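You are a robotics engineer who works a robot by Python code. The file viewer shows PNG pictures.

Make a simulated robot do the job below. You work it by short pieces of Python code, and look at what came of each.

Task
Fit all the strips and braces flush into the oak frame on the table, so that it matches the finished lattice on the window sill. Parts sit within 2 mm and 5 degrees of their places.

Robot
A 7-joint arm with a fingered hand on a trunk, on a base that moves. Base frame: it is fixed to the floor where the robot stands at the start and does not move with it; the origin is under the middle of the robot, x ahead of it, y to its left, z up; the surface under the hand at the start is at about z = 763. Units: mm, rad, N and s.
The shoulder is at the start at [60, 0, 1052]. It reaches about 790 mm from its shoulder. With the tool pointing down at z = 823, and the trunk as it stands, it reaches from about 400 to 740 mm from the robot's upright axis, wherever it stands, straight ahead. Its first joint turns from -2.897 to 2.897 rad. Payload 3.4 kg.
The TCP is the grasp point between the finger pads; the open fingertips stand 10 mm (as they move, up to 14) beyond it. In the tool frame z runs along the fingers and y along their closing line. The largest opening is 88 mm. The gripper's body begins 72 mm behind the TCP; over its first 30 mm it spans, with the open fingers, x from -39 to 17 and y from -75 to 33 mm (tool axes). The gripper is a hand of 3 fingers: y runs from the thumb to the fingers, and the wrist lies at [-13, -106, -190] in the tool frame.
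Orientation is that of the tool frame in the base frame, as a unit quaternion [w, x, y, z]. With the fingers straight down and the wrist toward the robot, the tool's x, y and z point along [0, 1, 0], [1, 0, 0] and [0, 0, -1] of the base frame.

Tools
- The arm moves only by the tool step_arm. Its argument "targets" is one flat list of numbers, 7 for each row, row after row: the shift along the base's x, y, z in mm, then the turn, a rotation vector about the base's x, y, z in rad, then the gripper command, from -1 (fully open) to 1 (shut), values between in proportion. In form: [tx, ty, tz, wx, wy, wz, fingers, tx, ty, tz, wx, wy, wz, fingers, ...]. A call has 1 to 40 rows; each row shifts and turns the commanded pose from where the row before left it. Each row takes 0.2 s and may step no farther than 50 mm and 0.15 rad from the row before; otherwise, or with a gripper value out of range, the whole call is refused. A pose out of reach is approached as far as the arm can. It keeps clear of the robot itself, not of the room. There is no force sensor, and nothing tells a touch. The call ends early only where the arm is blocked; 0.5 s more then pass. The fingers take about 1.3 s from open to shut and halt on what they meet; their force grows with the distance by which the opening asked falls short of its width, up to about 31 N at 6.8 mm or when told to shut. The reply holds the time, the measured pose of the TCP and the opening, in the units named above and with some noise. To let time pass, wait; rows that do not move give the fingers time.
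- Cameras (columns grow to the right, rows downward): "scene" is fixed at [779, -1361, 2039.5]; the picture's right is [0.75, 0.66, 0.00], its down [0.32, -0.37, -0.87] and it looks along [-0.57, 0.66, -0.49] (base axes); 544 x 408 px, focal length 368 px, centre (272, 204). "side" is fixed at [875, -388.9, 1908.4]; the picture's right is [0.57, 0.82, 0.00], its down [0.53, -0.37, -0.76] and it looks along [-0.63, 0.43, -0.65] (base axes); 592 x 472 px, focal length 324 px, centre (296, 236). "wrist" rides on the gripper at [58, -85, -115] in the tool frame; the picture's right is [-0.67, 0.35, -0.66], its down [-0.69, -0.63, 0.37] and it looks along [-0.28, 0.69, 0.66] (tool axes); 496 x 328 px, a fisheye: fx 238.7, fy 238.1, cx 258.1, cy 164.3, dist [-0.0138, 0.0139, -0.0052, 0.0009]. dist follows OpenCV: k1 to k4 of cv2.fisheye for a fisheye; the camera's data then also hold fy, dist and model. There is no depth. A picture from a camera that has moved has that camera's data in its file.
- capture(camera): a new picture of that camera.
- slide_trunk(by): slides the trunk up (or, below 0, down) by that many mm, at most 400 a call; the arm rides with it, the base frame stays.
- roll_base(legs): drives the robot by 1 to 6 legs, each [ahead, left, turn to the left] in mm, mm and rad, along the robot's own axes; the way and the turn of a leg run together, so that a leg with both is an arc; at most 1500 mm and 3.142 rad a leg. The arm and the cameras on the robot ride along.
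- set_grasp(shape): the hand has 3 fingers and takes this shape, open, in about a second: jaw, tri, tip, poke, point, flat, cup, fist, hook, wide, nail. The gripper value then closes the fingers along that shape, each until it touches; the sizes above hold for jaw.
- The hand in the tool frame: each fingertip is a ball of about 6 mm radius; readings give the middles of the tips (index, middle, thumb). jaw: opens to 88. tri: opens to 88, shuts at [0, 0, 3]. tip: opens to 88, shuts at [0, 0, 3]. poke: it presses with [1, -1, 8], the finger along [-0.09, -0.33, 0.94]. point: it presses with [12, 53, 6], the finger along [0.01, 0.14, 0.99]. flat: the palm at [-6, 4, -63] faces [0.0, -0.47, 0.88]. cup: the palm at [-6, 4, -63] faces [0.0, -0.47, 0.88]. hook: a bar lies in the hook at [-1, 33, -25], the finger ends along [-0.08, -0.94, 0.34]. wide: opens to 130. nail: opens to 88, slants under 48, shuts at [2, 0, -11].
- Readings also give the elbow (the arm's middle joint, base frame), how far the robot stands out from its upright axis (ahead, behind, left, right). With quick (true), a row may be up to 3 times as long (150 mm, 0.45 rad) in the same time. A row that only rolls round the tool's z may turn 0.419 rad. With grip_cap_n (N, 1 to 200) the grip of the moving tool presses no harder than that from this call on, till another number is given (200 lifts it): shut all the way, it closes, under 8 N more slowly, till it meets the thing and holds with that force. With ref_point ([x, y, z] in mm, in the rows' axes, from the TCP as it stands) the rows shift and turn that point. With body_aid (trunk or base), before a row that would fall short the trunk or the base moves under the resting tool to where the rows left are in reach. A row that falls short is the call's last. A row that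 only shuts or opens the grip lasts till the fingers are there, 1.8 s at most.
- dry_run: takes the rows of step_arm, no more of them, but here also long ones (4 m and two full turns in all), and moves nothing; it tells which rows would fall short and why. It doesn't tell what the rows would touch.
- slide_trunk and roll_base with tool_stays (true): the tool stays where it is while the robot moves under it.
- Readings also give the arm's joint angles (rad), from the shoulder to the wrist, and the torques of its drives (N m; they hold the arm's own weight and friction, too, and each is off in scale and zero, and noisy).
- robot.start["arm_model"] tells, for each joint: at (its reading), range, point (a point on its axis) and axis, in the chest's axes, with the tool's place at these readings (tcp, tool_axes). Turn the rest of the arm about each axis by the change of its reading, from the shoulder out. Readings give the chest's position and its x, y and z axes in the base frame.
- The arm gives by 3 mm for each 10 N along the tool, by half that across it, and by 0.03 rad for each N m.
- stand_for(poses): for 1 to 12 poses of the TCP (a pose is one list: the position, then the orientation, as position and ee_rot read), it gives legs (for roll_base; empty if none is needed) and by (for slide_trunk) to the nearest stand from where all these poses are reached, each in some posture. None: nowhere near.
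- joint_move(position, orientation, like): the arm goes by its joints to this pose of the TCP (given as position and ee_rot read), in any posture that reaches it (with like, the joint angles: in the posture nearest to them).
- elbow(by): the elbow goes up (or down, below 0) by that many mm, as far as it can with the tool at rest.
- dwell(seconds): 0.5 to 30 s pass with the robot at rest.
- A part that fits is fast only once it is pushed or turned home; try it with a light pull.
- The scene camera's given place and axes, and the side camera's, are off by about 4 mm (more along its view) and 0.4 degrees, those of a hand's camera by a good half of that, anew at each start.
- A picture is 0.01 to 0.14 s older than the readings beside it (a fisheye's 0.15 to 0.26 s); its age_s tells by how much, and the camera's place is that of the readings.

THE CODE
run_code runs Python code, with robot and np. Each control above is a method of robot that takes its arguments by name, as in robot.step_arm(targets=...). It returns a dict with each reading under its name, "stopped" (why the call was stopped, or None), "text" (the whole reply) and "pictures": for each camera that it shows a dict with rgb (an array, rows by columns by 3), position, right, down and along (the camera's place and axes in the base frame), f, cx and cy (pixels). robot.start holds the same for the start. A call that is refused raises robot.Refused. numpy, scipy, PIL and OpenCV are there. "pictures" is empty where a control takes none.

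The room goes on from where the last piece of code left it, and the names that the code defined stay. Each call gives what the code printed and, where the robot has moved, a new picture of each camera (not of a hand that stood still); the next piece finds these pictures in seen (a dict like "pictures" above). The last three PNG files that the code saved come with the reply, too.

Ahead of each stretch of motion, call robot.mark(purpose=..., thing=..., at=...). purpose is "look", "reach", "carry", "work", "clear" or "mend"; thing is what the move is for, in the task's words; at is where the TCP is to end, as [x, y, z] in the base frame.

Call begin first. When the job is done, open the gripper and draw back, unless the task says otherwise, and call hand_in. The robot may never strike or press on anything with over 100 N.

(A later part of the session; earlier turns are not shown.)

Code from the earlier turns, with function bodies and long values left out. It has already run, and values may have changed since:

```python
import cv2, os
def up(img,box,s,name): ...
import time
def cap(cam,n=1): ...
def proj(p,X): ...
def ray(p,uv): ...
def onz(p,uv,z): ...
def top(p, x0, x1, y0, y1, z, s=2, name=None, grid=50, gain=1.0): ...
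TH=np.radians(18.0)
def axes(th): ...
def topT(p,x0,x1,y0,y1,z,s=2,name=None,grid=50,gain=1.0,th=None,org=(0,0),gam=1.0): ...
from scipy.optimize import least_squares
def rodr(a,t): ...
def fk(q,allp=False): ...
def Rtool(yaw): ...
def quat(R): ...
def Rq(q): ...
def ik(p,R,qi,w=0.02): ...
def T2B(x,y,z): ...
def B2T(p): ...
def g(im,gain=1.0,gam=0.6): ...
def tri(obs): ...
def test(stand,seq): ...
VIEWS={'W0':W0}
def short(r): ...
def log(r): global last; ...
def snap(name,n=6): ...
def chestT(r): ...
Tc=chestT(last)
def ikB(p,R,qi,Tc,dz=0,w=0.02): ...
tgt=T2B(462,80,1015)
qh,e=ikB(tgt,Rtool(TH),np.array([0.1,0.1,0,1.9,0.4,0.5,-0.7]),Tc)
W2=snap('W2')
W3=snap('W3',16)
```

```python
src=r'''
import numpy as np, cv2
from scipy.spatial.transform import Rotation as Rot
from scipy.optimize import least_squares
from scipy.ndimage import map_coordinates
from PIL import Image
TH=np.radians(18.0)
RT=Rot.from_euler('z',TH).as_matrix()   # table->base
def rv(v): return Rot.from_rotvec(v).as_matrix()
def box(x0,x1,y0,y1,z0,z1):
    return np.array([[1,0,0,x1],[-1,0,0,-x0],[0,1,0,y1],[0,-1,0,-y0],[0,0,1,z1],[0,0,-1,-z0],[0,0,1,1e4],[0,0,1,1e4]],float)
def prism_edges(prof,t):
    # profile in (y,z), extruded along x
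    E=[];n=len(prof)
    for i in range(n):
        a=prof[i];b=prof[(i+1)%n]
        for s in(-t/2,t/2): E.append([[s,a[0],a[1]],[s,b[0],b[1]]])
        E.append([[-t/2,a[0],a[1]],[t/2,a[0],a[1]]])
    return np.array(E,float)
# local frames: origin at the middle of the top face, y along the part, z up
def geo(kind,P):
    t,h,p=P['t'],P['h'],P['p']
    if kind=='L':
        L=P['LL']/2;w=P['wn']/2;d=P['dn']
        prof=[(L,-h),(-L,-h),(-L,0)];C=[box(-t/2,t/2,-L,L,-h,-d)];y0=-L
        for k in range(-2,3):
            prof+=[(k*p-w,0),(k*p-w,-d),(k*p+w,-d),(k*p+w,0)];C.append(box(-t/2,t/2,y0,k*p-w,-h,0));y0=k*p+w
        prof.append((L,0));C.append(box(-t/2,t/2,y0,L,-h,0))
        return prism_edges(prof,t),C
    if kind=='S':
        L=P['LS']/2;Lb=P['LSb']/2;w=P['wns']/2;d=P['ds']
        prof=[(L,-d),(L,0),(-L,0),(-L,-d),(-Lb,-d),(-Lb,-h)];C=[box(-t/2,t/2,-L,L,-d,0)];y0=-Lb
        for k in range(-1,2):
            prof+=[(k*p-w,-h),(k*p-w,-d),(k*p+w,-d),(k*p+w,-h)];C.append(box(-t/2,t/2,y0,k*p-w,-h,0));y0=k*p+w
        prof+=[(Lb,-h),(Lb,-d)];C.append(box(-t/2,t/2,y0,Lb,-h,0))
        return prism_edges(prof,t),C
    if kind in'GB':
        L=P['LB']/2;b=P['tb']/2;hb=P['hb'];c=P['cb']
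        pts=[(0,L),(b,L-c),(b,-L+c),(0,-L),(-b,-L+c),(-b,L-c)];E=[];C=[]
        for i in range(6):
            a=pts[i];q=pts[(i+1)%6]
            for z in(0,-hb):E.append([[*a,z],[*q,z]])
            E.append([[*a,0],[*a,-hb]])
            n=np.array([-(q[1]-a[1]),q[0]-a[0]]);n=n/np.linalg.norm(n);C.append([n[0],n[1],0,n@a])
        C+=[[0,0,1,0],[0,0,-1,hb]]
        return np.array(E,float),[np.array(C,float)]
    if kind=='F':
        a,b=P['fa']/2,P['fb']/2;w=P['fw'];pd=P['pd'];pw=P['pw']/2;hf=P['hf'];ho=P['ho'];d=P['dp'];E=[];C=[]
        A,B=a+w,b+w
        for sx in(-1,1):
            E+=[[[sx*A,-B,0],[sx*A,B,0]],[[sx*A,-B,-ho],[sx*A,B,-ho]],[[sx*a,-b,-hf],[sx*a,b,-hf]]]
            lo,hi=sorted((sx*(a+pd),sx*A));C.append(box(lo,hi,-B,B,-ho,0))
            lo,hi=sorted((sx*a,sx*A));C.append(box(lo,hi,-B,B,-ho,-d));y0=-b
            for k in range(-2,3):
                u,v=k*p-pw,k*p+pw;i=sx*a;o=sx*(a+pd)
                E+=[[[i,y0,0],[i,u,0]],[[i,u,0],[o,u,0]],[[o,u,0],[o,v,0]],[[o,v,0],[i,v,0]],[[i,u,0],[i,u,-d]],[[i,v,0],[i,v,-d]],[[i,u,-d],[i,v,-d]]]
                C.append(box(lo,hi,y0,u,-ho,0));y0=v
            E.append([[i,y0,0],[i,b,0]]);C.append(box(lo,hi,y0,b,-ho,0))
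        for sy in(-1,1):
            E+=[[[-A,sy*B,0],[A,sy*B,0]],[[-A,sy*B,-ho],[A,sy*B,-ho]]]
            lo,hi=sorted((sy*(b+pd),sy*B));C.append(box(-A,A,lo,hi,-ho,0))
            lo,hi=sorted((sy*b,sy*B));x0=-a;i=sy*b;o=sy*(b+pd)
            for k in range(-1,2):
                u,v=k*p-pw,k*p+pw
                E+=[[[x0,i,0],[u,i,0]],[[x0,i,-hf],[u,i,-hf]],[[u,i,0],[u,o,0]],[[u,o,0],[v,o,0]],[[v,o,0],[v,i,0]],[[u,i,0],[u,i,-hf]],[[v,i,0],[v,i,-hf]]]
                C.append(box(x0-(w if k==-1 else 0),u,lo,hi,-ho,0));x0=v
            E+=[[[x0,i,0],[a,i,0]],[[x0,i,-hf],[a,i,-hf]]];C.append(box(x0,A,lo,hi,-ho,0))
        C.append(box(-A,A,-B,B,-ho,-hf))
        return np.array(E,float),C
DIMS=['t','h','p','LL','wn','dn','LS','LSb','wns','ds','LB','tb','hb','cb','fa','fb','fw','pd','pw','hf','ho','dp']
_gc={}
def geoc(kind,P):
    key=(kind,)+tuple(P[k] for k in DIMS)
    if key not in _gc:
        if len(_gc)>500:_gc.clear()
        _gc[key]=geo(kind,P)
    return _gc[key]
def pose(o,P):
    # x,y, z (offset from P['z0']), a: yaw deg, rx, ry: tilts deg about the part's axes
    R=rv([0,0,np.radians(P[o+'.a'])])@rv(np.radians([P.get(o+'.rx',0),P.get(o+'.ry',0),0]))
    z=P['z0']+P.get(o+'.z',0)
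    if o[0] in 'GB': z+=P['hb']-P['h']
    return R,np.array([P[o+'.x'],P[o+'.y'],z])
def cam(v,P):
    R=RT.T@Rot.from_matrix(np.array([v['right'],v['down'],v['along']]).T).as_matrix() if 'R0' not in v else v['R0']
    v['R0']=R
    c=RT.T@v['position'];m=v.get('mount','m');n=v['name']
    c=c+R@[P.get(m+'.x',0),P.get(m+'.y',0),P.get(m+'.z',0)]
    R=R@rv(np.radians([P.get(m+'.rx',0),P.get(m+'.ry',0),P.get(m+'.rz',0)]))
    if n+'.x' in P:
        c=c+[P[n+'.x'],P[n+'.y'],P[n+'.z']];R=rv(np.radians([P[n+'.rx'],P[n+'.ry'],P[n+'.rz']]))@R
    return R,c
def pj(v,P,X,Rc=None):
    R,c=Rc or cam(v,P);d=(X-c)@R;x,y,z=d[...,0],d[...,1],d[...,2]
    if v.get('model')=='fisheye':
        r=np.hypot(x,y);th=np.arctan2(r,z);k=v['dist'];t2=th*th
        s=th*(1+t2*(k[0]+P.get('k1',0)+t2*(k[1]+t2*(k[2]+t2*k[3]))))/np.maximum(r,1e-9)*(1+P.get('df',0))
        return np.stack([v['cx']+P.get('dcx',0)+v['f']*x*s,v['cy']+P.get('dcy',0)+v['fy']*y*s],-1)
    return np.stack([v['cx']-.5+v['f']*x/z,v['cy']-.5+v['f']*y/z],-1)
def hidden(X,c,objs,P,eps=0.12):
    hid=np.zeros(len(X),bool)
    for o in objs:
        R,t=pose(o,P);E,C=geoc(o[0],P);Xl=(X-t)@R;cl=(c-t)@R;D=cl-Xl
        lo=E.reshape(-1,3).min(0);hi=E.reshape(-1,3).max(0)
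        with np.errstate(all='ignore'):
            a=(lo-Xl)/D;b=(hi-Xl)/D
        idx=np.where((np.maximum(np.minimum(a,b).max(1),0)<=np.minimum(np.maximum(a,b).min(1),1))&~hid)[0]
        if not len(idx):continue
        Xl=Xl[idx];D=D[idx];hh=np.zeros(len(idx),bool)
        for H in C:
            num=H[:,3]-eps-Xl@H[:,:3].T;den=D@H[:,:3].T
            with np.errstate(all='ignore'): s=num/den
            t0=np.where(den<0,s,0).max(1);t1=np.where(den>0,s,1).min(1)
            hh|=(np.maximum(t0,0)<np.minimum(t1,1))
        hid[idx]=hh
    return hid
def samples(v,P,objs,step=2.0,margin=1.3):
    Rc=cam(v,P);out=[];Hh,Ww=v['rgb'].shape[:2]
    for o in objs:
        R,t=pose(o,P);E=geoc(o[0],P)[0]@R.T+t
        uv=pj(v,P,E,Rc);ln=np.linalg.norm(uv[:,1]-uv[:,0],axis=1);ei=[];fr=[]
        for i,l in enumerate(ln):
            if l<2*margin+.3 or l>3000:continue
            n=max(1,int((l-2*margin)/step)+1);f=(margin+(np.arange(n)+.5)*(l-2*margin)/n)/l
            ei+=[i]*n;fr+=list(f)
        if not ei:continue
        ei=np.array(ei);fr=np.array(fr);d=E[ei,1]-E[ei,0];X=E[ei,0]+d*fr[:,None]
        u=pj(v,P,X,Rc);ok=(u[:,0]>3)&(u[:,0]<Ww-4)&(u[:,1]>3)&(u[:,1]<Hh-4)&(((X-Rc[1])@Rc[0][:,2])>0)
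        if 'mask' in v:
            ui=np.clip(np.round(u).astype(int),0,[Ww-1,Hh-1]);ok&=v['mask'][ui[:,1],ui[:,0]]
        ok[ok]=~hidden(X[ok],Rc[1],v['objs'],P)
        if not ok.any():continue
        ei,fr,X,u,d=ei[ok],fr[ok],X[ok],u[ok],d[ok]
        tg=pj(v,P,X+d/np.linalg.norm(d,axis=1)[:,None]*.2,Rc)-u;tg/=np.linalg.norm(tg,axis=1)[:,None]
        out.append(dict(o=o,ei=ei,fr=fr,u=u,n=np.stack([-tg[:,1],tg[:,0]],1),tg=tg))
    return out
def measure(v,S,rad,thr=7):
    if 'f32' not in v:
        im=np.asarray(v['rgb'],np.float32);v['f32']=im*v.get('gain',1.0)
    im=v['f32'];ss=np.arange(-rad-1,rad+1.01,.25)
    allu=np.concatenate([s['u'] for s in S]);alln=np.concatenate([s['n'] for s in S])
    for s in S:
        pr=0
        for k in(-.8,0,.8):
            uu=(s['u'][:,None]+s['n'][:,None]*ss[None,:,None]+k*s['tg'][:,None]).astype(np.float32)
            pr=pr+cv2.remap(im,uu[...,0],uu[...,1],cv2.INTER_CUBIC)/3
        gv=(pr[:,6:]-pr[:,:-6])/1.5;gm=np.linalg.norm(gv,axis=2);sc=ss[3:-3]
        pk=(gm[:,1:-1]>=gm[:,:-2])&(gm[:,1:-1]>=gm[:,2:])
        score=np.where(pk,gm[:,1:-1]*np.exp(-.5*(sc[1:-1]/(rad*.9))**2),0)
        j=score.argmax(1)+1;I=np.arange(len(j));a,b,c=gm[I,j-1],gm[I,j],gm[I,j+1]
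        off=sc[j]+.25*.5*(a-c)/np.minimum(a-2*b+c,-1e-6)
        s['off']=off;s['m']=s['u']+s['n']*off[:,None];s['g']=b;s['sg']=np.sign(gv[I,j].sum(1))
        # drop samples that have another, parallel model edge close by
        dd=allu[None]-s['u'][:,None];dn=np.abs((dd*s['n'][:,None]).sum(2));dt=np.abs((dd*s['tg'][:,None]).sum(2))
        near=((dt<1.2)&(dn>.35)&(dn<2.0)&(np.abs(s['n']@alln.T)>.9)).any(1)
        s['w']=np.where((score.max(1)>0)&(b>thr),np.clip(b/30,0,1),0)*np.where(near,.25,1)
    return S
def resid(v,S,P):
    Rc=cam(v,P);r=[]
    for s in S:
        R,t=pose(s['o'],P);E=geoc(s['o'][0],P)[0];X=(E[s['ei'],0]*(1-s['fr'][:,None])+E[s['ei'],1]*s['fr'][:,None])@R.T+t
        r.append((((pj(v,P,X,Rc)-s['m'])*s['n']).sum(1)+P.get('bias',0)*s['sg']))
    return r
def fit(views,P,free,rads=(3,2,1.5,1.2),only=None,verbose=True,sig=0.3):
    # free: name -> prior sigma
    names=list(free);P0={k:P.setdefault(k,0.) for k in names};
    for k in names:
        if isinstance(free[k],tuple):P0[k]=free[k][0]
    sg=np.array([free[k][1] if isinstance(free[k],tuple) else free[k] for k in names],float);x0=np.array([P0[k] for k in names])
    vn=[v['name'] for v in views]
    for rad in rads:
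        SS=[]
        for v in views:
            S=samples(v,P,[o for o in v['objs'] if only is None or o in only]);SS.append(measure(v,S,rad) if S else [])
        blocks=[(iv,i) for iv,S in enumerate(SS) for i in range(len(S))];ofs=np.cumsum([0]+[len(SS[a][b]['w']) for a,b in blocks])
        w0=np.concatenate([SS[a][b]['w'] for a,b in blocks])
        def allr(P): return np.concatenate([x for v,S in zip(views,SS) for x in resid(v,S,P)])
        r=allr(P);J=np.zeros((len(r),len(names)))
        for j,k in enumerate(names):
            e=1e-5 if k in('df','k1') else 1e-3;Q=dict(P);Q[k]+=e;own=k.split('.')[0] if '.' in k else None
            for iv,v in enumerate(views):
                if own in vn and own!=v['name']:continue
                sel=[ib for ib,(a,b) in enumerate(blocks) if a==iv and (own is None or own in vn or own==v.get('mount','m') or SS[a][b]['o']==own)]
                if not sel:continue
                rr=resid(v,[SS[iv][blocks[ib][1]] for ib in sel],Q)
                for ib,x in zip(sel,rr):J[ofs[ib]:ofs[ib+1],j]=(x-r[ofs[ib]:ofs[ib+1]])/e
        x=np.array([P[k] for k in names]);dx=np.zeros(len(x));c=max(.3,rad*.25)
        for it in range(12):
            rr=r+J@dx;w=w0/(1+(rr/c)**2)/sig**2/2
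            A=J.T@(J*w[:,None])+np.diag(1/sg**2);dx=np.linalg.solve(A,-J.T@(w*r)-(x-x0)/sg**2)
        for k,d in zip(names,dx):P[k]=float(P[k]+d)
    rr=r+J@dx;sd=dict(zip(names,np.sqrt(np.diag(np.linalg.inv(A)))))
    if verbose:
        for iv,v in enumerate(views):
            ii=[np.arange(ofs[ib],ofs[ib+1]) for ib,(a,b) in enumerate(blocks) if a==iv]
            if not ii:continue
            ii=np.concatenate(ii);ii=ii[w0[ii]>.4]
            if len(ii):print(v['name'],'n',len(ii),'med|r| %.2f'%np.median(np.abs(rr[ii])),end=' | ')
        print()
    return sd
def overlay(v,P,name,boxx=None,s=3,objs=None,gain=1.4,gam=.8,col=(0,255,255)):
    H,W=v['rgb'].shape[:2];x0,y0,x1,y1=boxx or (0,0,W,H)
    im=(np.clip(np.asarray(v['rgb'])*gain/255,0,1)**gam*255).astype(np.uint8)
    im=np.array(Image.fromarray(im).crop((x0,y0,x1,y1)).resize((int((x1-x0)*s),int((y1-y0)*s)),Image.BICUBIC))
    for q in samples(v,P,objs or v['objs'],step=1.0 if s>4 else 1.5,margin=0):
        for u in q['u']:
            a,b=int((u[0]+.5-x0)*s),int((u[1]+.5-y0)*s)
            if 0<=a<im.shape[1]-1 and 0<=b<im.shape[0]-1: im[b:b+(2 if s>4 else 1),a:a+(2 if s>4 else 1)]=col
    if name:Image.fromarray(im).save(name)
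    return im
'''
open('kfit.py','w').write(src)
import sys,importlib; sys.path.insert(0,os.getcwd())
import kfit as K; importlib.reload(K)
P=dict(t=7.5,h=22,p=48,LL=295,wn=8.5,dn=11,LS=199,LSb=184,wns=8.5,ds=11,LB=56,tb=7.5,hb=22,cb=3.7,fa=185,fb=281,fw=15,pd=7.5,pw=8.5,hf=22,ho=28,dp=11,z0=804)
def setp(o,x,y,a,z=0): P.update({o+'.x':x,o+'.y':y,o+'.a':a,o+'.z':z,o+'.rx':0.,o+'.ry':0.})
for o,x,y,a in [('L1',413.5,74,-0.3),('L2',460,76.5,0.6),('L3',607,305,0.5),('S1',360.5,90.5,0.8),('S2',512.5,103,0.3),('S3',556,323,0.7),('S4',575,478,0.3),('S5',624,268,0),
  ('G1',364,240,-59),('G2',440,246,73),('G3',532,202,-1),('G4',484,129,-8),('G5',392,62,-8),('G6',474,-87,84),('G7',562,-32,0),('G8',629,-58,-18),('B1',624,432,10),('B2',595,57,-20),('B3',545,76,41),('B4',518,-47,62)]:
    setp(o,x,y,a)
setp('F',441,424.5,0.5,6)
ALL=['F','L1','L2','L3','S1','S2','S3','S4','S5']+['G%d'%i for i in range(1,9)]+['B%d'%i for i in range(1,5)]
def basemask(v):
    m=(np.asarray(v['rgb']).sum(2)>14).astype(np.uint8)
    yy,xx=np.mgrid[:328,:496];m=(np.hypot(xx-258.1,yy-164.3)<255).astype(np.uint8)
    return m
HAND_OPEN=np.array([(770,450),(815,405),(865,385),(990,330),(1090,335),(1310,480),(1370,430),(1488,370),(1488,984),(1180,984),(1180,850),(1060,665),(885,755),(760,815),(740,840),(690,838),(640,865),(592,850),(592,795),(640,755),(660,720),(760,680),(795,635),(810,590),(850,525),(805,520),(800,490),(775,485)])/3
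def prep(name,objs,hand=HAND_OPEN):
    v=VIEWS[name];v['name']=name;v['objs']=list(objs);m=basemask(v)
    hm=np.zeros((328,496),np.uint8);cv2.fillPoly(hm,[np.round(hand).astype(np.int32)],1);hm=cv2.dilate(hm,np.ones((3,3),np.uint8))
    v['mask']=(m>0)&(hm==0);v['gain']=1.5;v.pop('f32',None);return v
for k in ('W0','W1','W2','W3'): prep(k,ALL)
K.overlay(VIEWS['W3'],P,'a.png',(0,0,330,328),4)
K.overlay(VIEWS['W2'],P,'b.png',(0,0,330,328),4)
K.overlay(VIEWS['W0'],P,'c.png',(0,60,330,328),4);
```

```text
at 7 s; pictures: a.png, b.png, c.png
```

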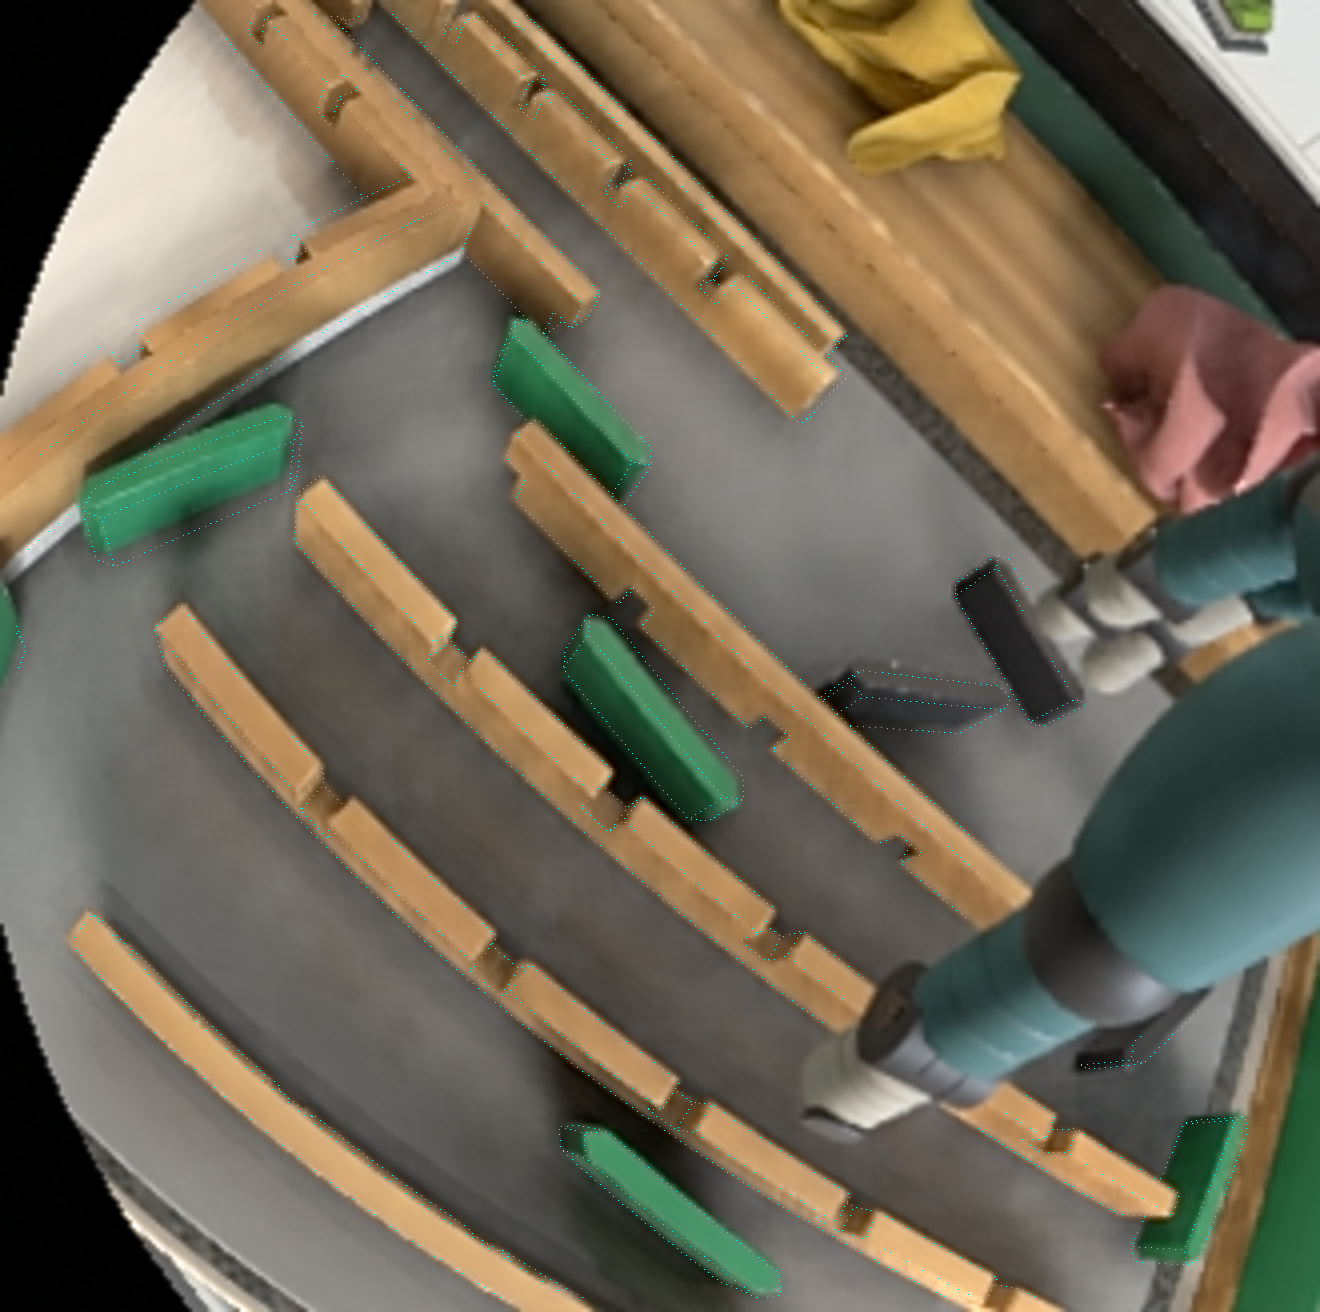

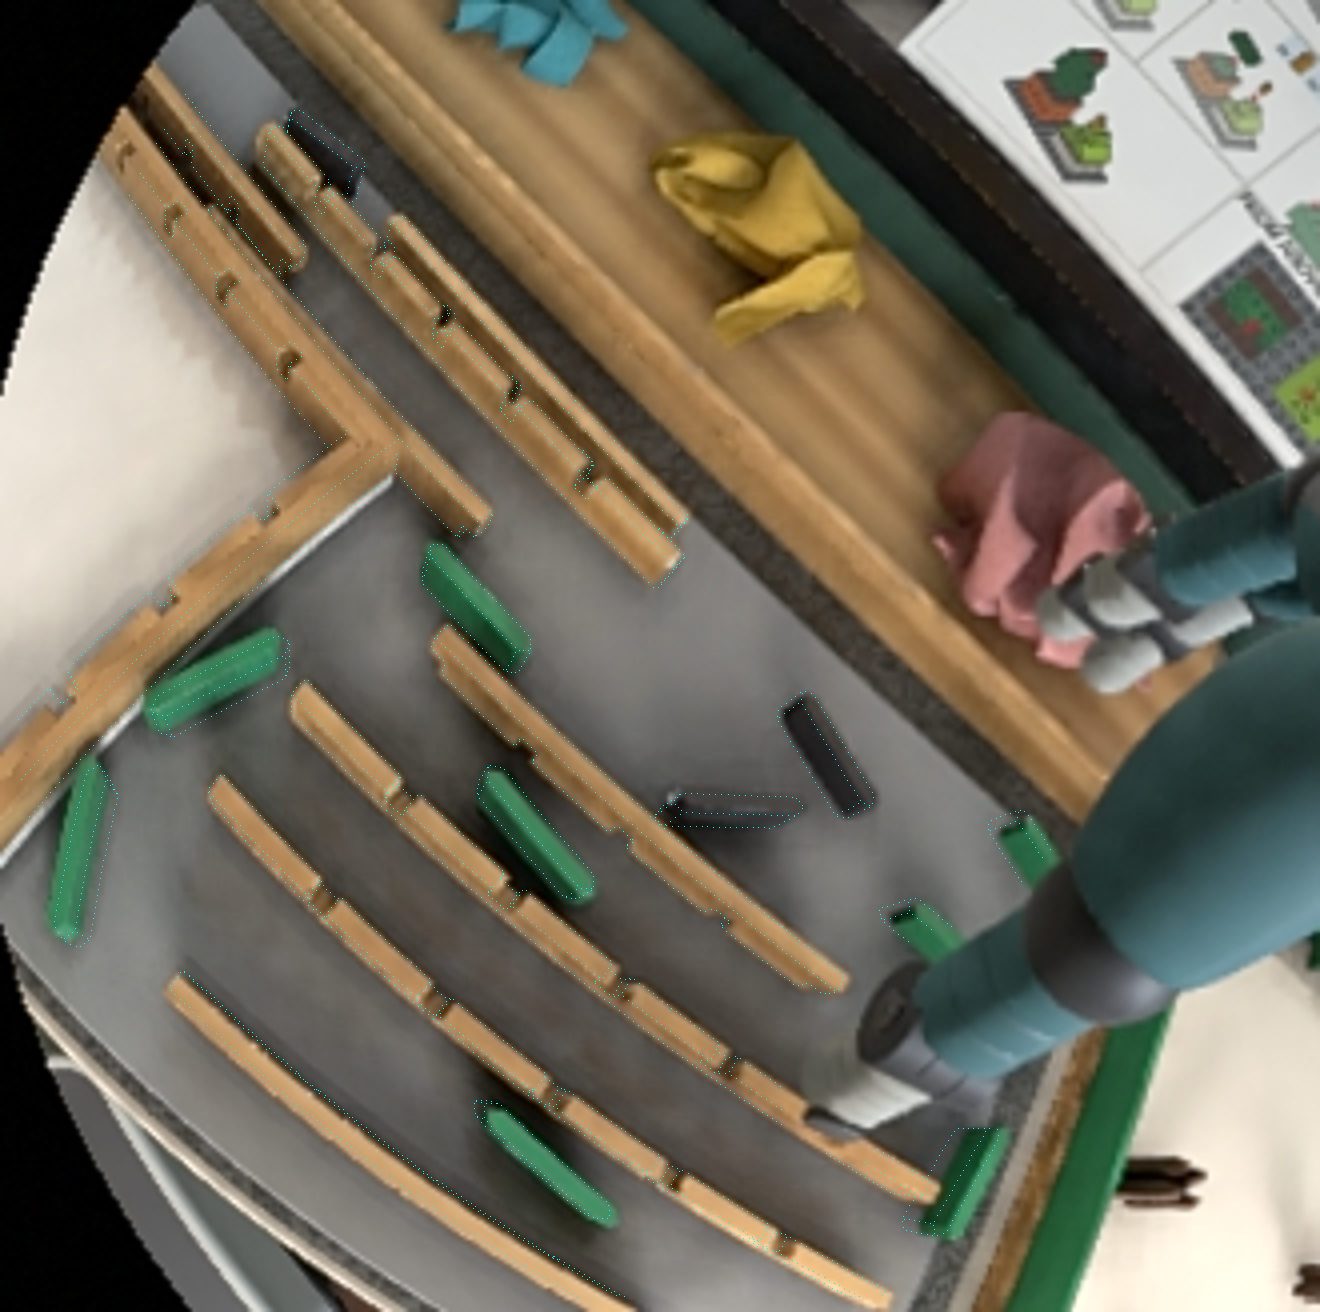

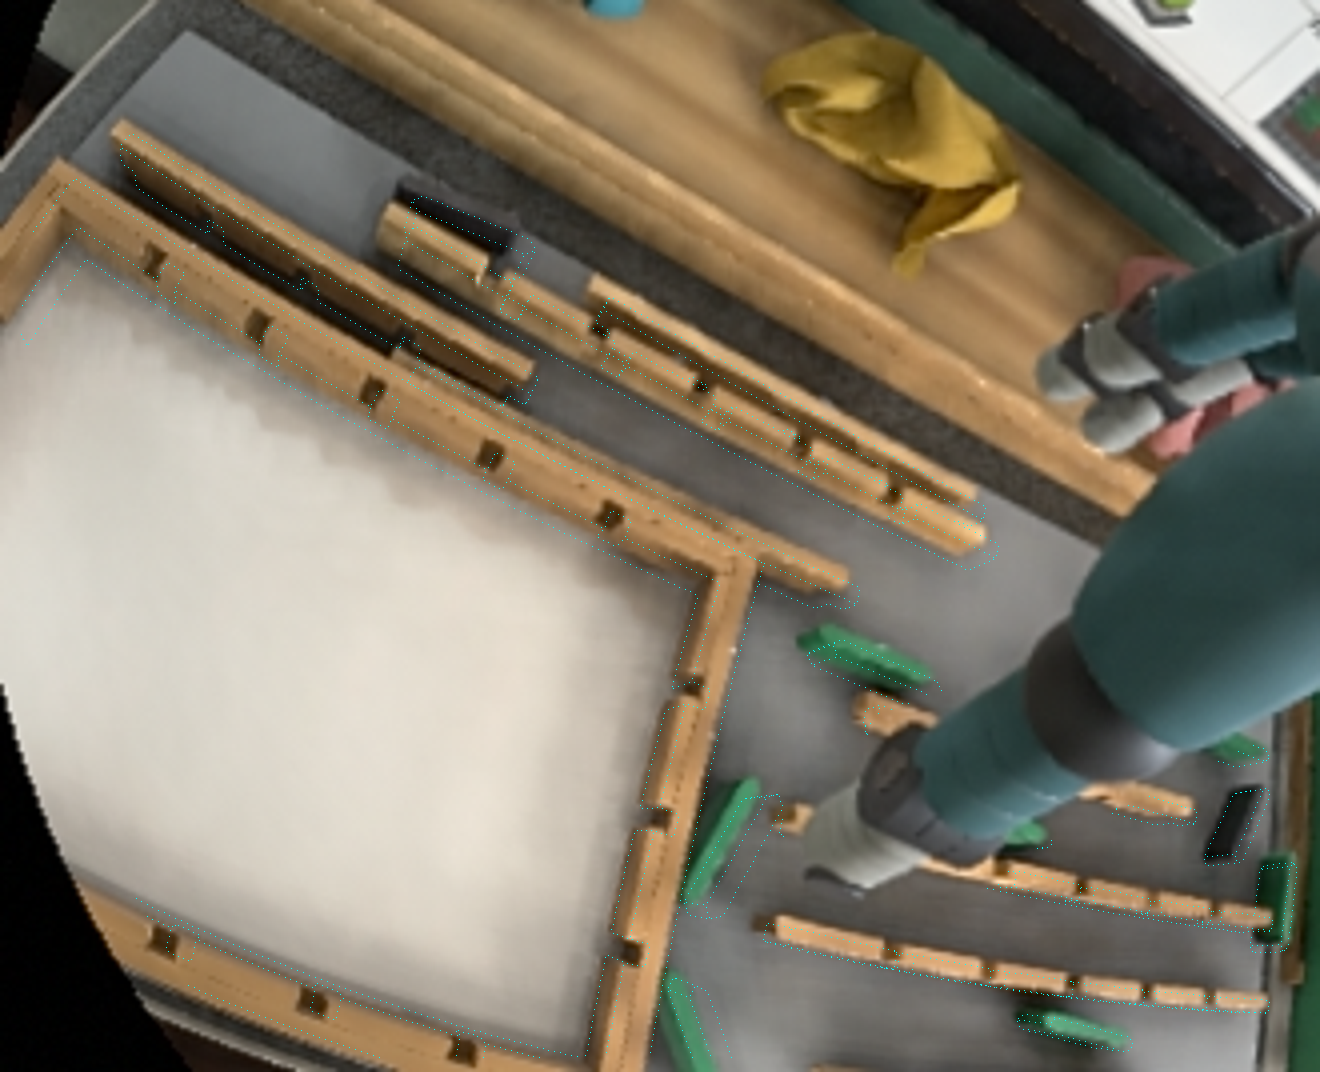

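```python
def loc(o,f,P):
    R,t=K.pose(o,P);return R@np.array(f(P),float)+t
FO=lambda sx,sy:('F',lambda P:[sx*(P['fa']/2+P['fw']),sy*(P['fb']/2+P['fw']),0])
FI=lambda sx,sy:('F',lambda P:[sx*(P['fa']/2),sy*(P['fb']/2),0])
EN=lambda o,sx,sy:(o,lambda P:[sx*P['t']/2,sy*P['LL' if o[0]=='L' else 'LS']/2,0])
PR=lambda k,sy:('F',lambda P:[k*P['p'],sy*(P['fb']/2+P['pd']/2),0])
PN=lambda k,sx:('F',lambda P:[sx*(P['fa']/2+P['pd']/2),k*P['p'],0])
NO=lambda o,k:(o,lambda P:[0,k*P['p'],0])
obs=[]
def add(vn,org,s,lst):
    for ft,uv in lst: obs.append((vn,ft,np.array(uv)/s+org-0.5))
add('W0',(0,60),4,[(FO(1,1),(62,157)),(FO(1,-1),(757,562)),(FI(1,-1),(712,575)),(FI(1,1),(62,205)),(EN('S4',1,1),(122,122)),(EN('S4',1,-1),(535,362)),(EN('L3',1,1),(393,202)),(EN('L3',1,-1),(988,530)),(EN('S5',1,1),(592,272)),(EN('S5',1,-1),(977,488)),(EN('S3',1,1),(395,347)),(EN('S3',1,-1),(848,572)),(EN('L1',0,1),(777,925)),(EN('L1',0,-1),(1268,1000)),(EN('L2',0,-1),(1272,915)),(PR(1,-1),(692,685)),(PR(0,-1),(660,818)),(PR(-1,-1),(630,950)),(PN(0,-1),(163,942)),(PN(-1,-1),(313,1000)),(PN(-2,-1),(461,1050))])
add('W1',(0,0),3,[(FO(1,1),(383,497)),(FO(-1,1),(236,957)),(FI(-1,1),(279,934)),(EN('S4',1,1),(413,457)),(EN('S4',1,-1),(720,611)),(EN('L3',1,1),(619,508)),(EN('S5',1,1),(738,544)),(PR(1,1),(352,620)),(PR(0,1),(320,722)),(PR(-1,1),(286,830)),(PN(2,-1),(375,972)),(EN('L1',0,1),(869,914)),(EN('L2',0,1),(873,853))])
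add('W2',(0,0),4,[(EN('L1',1,1),(222,776)),(EN('L1',1,-1),(892,1293)),(EN('L2',1,1),(305,682)),(EN('L2',1,-1),(938,1188)),(EN('S2',1,1),(447,627)),(EN('S2',1,-1),(849,978)),(EN('S1',1,1),(180,975)),(EN('S3',1,-1),(491,512)),(EN('L3',1,-1),(682,553)),(EN('S5',1,-1),(688,518)),(EN('S5',1,1),(400,214)),(EN('L3',1,1),(275,123)),(FI(1,-1),(350,437)),(PR(1,-1),(268,515)),(PR(0,-1),(165,602)),(PR(-1,-1),(60,704)),(EN('S4',1,-1),(305,250))])
add('W3',(0,0),4,[(EN('L1',1,1),(183,604)),(EN('L2',1,1),(322,478)),(EN('L2',1,-1),(1177,1196)),(EN('S2',1,1),(533,420)),(EN('S1',1,1),(91,912)),(EN('S3',1,-1),(599,293)),(EN('L3',1,-1),(838,372)),(EN('S5',1,-1),(845,335)),(FI(1,-1),(415,183)),(PR(1,-1),(296,259)),(PR(0,-1),(133,358))])
free={k:3 for k in ['p','LL','LS','fa','fb','fw']};free.update({'z0':10,'F.z':3})
for o in ALL[:9]: free.update({o+'.x':10,o+'.y':10,o+'.a':1})
for a in 'xyz': free['m.'+a]=2;free['m.r'+a]=.3
names=list(free);x0=np.array([P.get(k,0) for k in names]);sg=np.array([free[k] for k in names])
def f(x):
    Q=dict(P);Q.update(zip(names,x))
    return np.r_[np.concatenate([(K.pj(VIEWS[vn],Q,loc(*ft,Q))-uv)/.5 for vn,ft,uv in obs]),(x-x0)/sg]
r=least_squares(f,x0,loss='soft_l1');print({k:round(v,2) for k,v in zip(names,r.x)})
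e=r.fun[:2*len(obs)].reshape(-1,2)*.5
for vn in ('W0','W1','W2','W3'): print(vn,np.round(e[[o[0]==vn for o in obs]].T,1))
Pp=dict(P);Pp.update(zip(names,r.x))
```

```text
{'p': np.float64(49.22), 'LL': np.float64(299.42), 'LS': np.float64(203.01), 'fa': np.float64(189.44), 'fb': np.float64(287.36), 'fw': np.float64(15.11), 'z0': np.float64(795.32), 'F.z': np.float64(5.97), 'F.x': np.float64(456.41), 'F.y': np.float64(419.7), 'F.a': np.float64(0.48), 'L1.x': np.float64(429.61), 'L1.y': np.float64(66.41), 'L1.a': np.float64(-0.54), 'L2.x': np.float64(475.83), 'L2.y': np.float64(68.23), 'L2.a': np.float64(0.47), 'L3.x': np.float64(626.05), 'L3.y': np.float64(303.38), 'L3.a': np.float64(0.13), 'S1.x': np.float64(376.09), 'S1.y': np.float64(83.62), 'S1.a': np.float64(0.65), 'S2.x': np.float64(529.21), 'S2.y': np.float64(95.75), 'S2.a': np.float64(0.56), 'S3.x': np.float64(574.13), 'S3.y': np.float64(320.26), 'S3.a': np.float64(0.78), 'S4.x': np.float64(593.51), 'S4.y': np.float64(471.88), 'S4.a': np.float64(0.31), 'S5.x': np.float64(643.55), 'S5.y': np.float64(264.08), 'S5.a': np.float64(-0.48), 'm.x': np.float64(3.3), 'm.rx': np.float64(0.13), 'm.y': np.float64(-1.88), 'm.ry': np.float64(0.42), 'm.z': np.float64(16.67), 'm.rz': np.float64(0.43)}
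W0 [[ 0.1  0.2  0.5  0.8  0.6  0.   0.8 -0.9  0.6 -0.5  0.4 -0.2  0.6 -0.2 -0.5  0.1  0.1  0.3  0.6  0.1  0.5]
 [ 1.9 -2.4 -0.8  2.   0.2  1.4  0.9  0.1  1.3  1.4  0.2  0.2  0.1  0.1  0.8  0.4 -0.6  0.1  0.1  0.8  0.2]]
W1 [[-2.  -1.  -1.7 -1.4 -0.6 -1.3 -0.8  0.3 -0.5  0.8 -0.2  0.2 -0.1]
 [ 0.4 -0.7 -0.2 -0.  -0.1  0.2  0.1  0.2  0.  -0.1 -0.3 -0.6 -0.9]]
W2 [[-0.1  0.2 -0.1 -0.2 -0.5  0.4 -0.   0.  -0.4  0.   0.2  0.3  0.1 -0.4 -0.1  0.6  0.7]
 [-0.2  0.   0.1 -0.5 -0.4  0.3 -0.6 -0.1 -0.1 -0.3 -0.4 -0.5  0.5 -0.   0.  -0.7 -0.2]]
W3 [[-0.3 -0.1  2.5  0.1 -0.  -0.   0.5  0.3  0.1 -1.4 -1.1]
 [-0.   0.1  0.1  0.   0.3 -0.3 -0.  -0.3  0.2 -0.3 -0.7]]
at 7 s; pictures: none, as the robot has not moved
```

```python
def ptfit(free,P,show=True):
    names=list(free);x0=np.array([P.get(k,0) for k in names],float);sg=np.array([free[k] for k in names])
    def f(x):
        Q=dict(P);Q.update(zip(names,x))
        e=np.concatenate([(K.pj(VIEWS[vn],Q,loc(*ft,Q))-uv)/.5 for vn,ft,uv in obs]);e=e/(1+(e/2)**2)**.25
        return np.r_[e,(x-x0)/sg]
    r=least_squares(f,x0,x_scale=sg);Q=dict(P);Q.update(zip(names,map(float,r.x)))
    print('cost',r.cost,{k:round(Q[k],3) for k in names if k[0] not in 'LS' or '.' not in k});return Q
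base={k:3 for k in ['p','LL','LS','fa','fb','fw']};base.update({'z0':10,'F.z':3})
for o in ALL[:9]: base.update({o+'.x':10,o+'.y':10,o+'.a':1})
mount={**{'m.'+a:2 for a in 'xyz'},**{'m.r'+a:.3 for a in 'xyz'}}
def vfree(ns,sp,sr): return {**{n+'.'+a:sp for n in ns for a in 'xyz'},**{n+'.r'+a:sr for n in ns for a in 'xyz'}}
Q1=ptfit({**base,**mount},P)
Q2=ptfit({**base,**mount,'df':.02,'k1':.01,'dcx':2,'dcy':2},P)
Q3=ptfit({**base,**mount,**vfree(['W0','W1','W2','W3'],3,.3)},P)
```

```text
cost 107.15963931237805 {'p': 49.299, 'LL': 300.721, 'LS': 204.05, 'fa': 190.071, 'fb': 288.132, 'fw': 15.299, 'z0': 802.466, 'F.z': 5.496, 'F.x': 450.932, 'F.y': 423.485, 'F.a': 0.42, 'm.x': 4.571, 'm.y': -1.991, 'm.z': 5.438, 'm.rx': 0.147, 'm.ry': 0.561, 'm.rz': 0.517}
cost 97.3538991973027 {'p': 49.29, 'LL': 300.084, 'LS': 203.504, 'fa': 190.091, 'fb': 287.404, 'fw': 15.084, 'z0': 799.127, 'F.z': 6.125, 'F.x': 452.591, 'F.y': 422.686, 'F.a': 0.429, 'm.x': 4.396, 'm.y': -1.552, 'm.z': 4.827, 'm.rx': 0.024, 'm.ry': 0.135, 'm.rz': 0.522, 'df': 0.012, 'k1': 0.002, 'dcx': -0.674, 'dcy': 0.563}
cost 41.56999604404876 {'p': 48.962, 'LL': 296.925, 'LS': 200.394, 'fa': 187.038, 'fb': 284.5, 'fw': 14.581, 'z0': 805.683, 'F.z': 6.639, 'F.x': 440.775, 'F.y': 424.948, 'F.a': 0.49, 'm.x': 0.605, 'm.y': 0.088, 'm.z': 0.655, 'm.rx': -0.117, 'm.ry': 0.127, 'm.rz': 0.008, 'W0.x': -0.414, 'W0.y': -3.891, 'W0.z': -1.513, 'W1.x': -0.572, 'W1.y': -2.613, 'W1.z': -2.812, 'W2.x': 0.47, 'W2.y': 2.581, 'W2.z': 0.162, 'W3.x': -0.172, 'W3.y': 2.439, 'W3.z': 4.011, 'W0.rx': -0.008, 'W0.ry': 0.127, 'W0.rz': -0.123, 'W1.rx': -0.366, 'W1.ry': 0.111, 'W1.rz': -0.054, 'W2.rx': 0.278, 'W2.ry': -0.181, 'W2.rz': -0.069, 'W3.rx': 0.035, 'W3.ry': 0.061, 'W3.rz': 0.117}
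at 7 s; pictures: none, as the robot has not moved
```

```python
P=dict(Q3)
VS=[VIEWS[k] for k in ('W0','W1','W2','W3')]
fr={k:2 for k in ['t','h','p','LL','LS','LSb','fa','fb','fw','wn','dn','wns','ds','pd','pw','hf','ho','dp']};fr.update({'z0':5,'F.z':2})
for o in ALL[:9]: fr.update({o+'.x':5,o+'.y':5,o+'.a':1})
vf={k:(0,s) for k,s in {**mount,**vfree(['W0','W1','W2','W3'],3,.3)}.items()}
t=time.time()
sd=K.fit(VS,P,{**fr,**vf},rads=(2.5,2,1.5,1.2,1.2),only=ALL[:9]);print(time.time()-t)
def show(keys,sd=None): print({k:(round(P[k],2) if not sd or k not in sd else (round(P[k],2),round(float(sd[k]),2))) for k in keys})
show([k for k in fr if '.' not in k]+['F.z'],sd);show(vf)
K.overlay(VIEWS['W3'],P,'a.png',(0,0,330,328),4)
K.overlay(VIEWS['W1'],P,'b.png',(50,120,380,328),4.5)
K.overlay(VIEWS['W0'],P,'c.png',(0,60,330,328),4);
```

```text
W0 n 1511 med|r| 0.13 | W1 n 891 med|r| 0.14 | W2 n 1397 med|r| 0.07 | W3 n 1734 med|r| 0.08 | 
14.20530652999878
{'t': (8.1, 0.04), 'h': (20.98, 0.1), 'p': (48.93, 0.16), 'LL': (298.51, 0.95), 'LS': (200.33, 0.66), 'LSb': (186.55, 0.7), 'fa': (187.6, 0.6), 'fb': (285.18, 0.9), 'fw': (14.76, 0.07), 'wn': (8.76, 0.1), 'dn': (11.0, 0.17), 'wns': (8.46, 0.23), 'ds': (10.1, 0.17), 'pd': (6.81, 0.1), 'pw': (8.61, 0.14), 'hf': (20.97, 0.16), 'ho': (28.07, 0.2), 'dp': (10.15, 0.32), 'z0': (805.77, 2.36), 'F.z': (7.9, 0.14)}
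{'m.x': 0.27, 'm.y': -0.12, 'm.z': 0.36, 'm.rx': -0.11, 'm.ry': 0.23, 'm.rz': -0.03, 'W0.x': 0.16, 'W0.y': -2.84, 'W0.z': -1.64, 'W1.x': -1.44, 'W1.y': -3.51, 'W1.z': -3.95, 'W2.x': 0.02, 'W2.y': 3.4, 'W2.z': 0.4, 'W3.x': 0.16, 'W3.y': 2.59, 'W3.z': 5.16, 'W0.rx': -0.1, 'W0.ry': 0.17, 'W0.rz': -0.07, 'W1.rx': -0.27, 'W1.ry': -0.02, 'W1.rz': 0.0, 'W2.rx': 0.23, 'W2.ry': -0.25, 'W2.rz': -0.12, 'W3.rx': -0.04, 'W3.ry': 0.14, 'W3.rz': 0.04}
at 7 s; pictures: a.png, b.png, c.png
```

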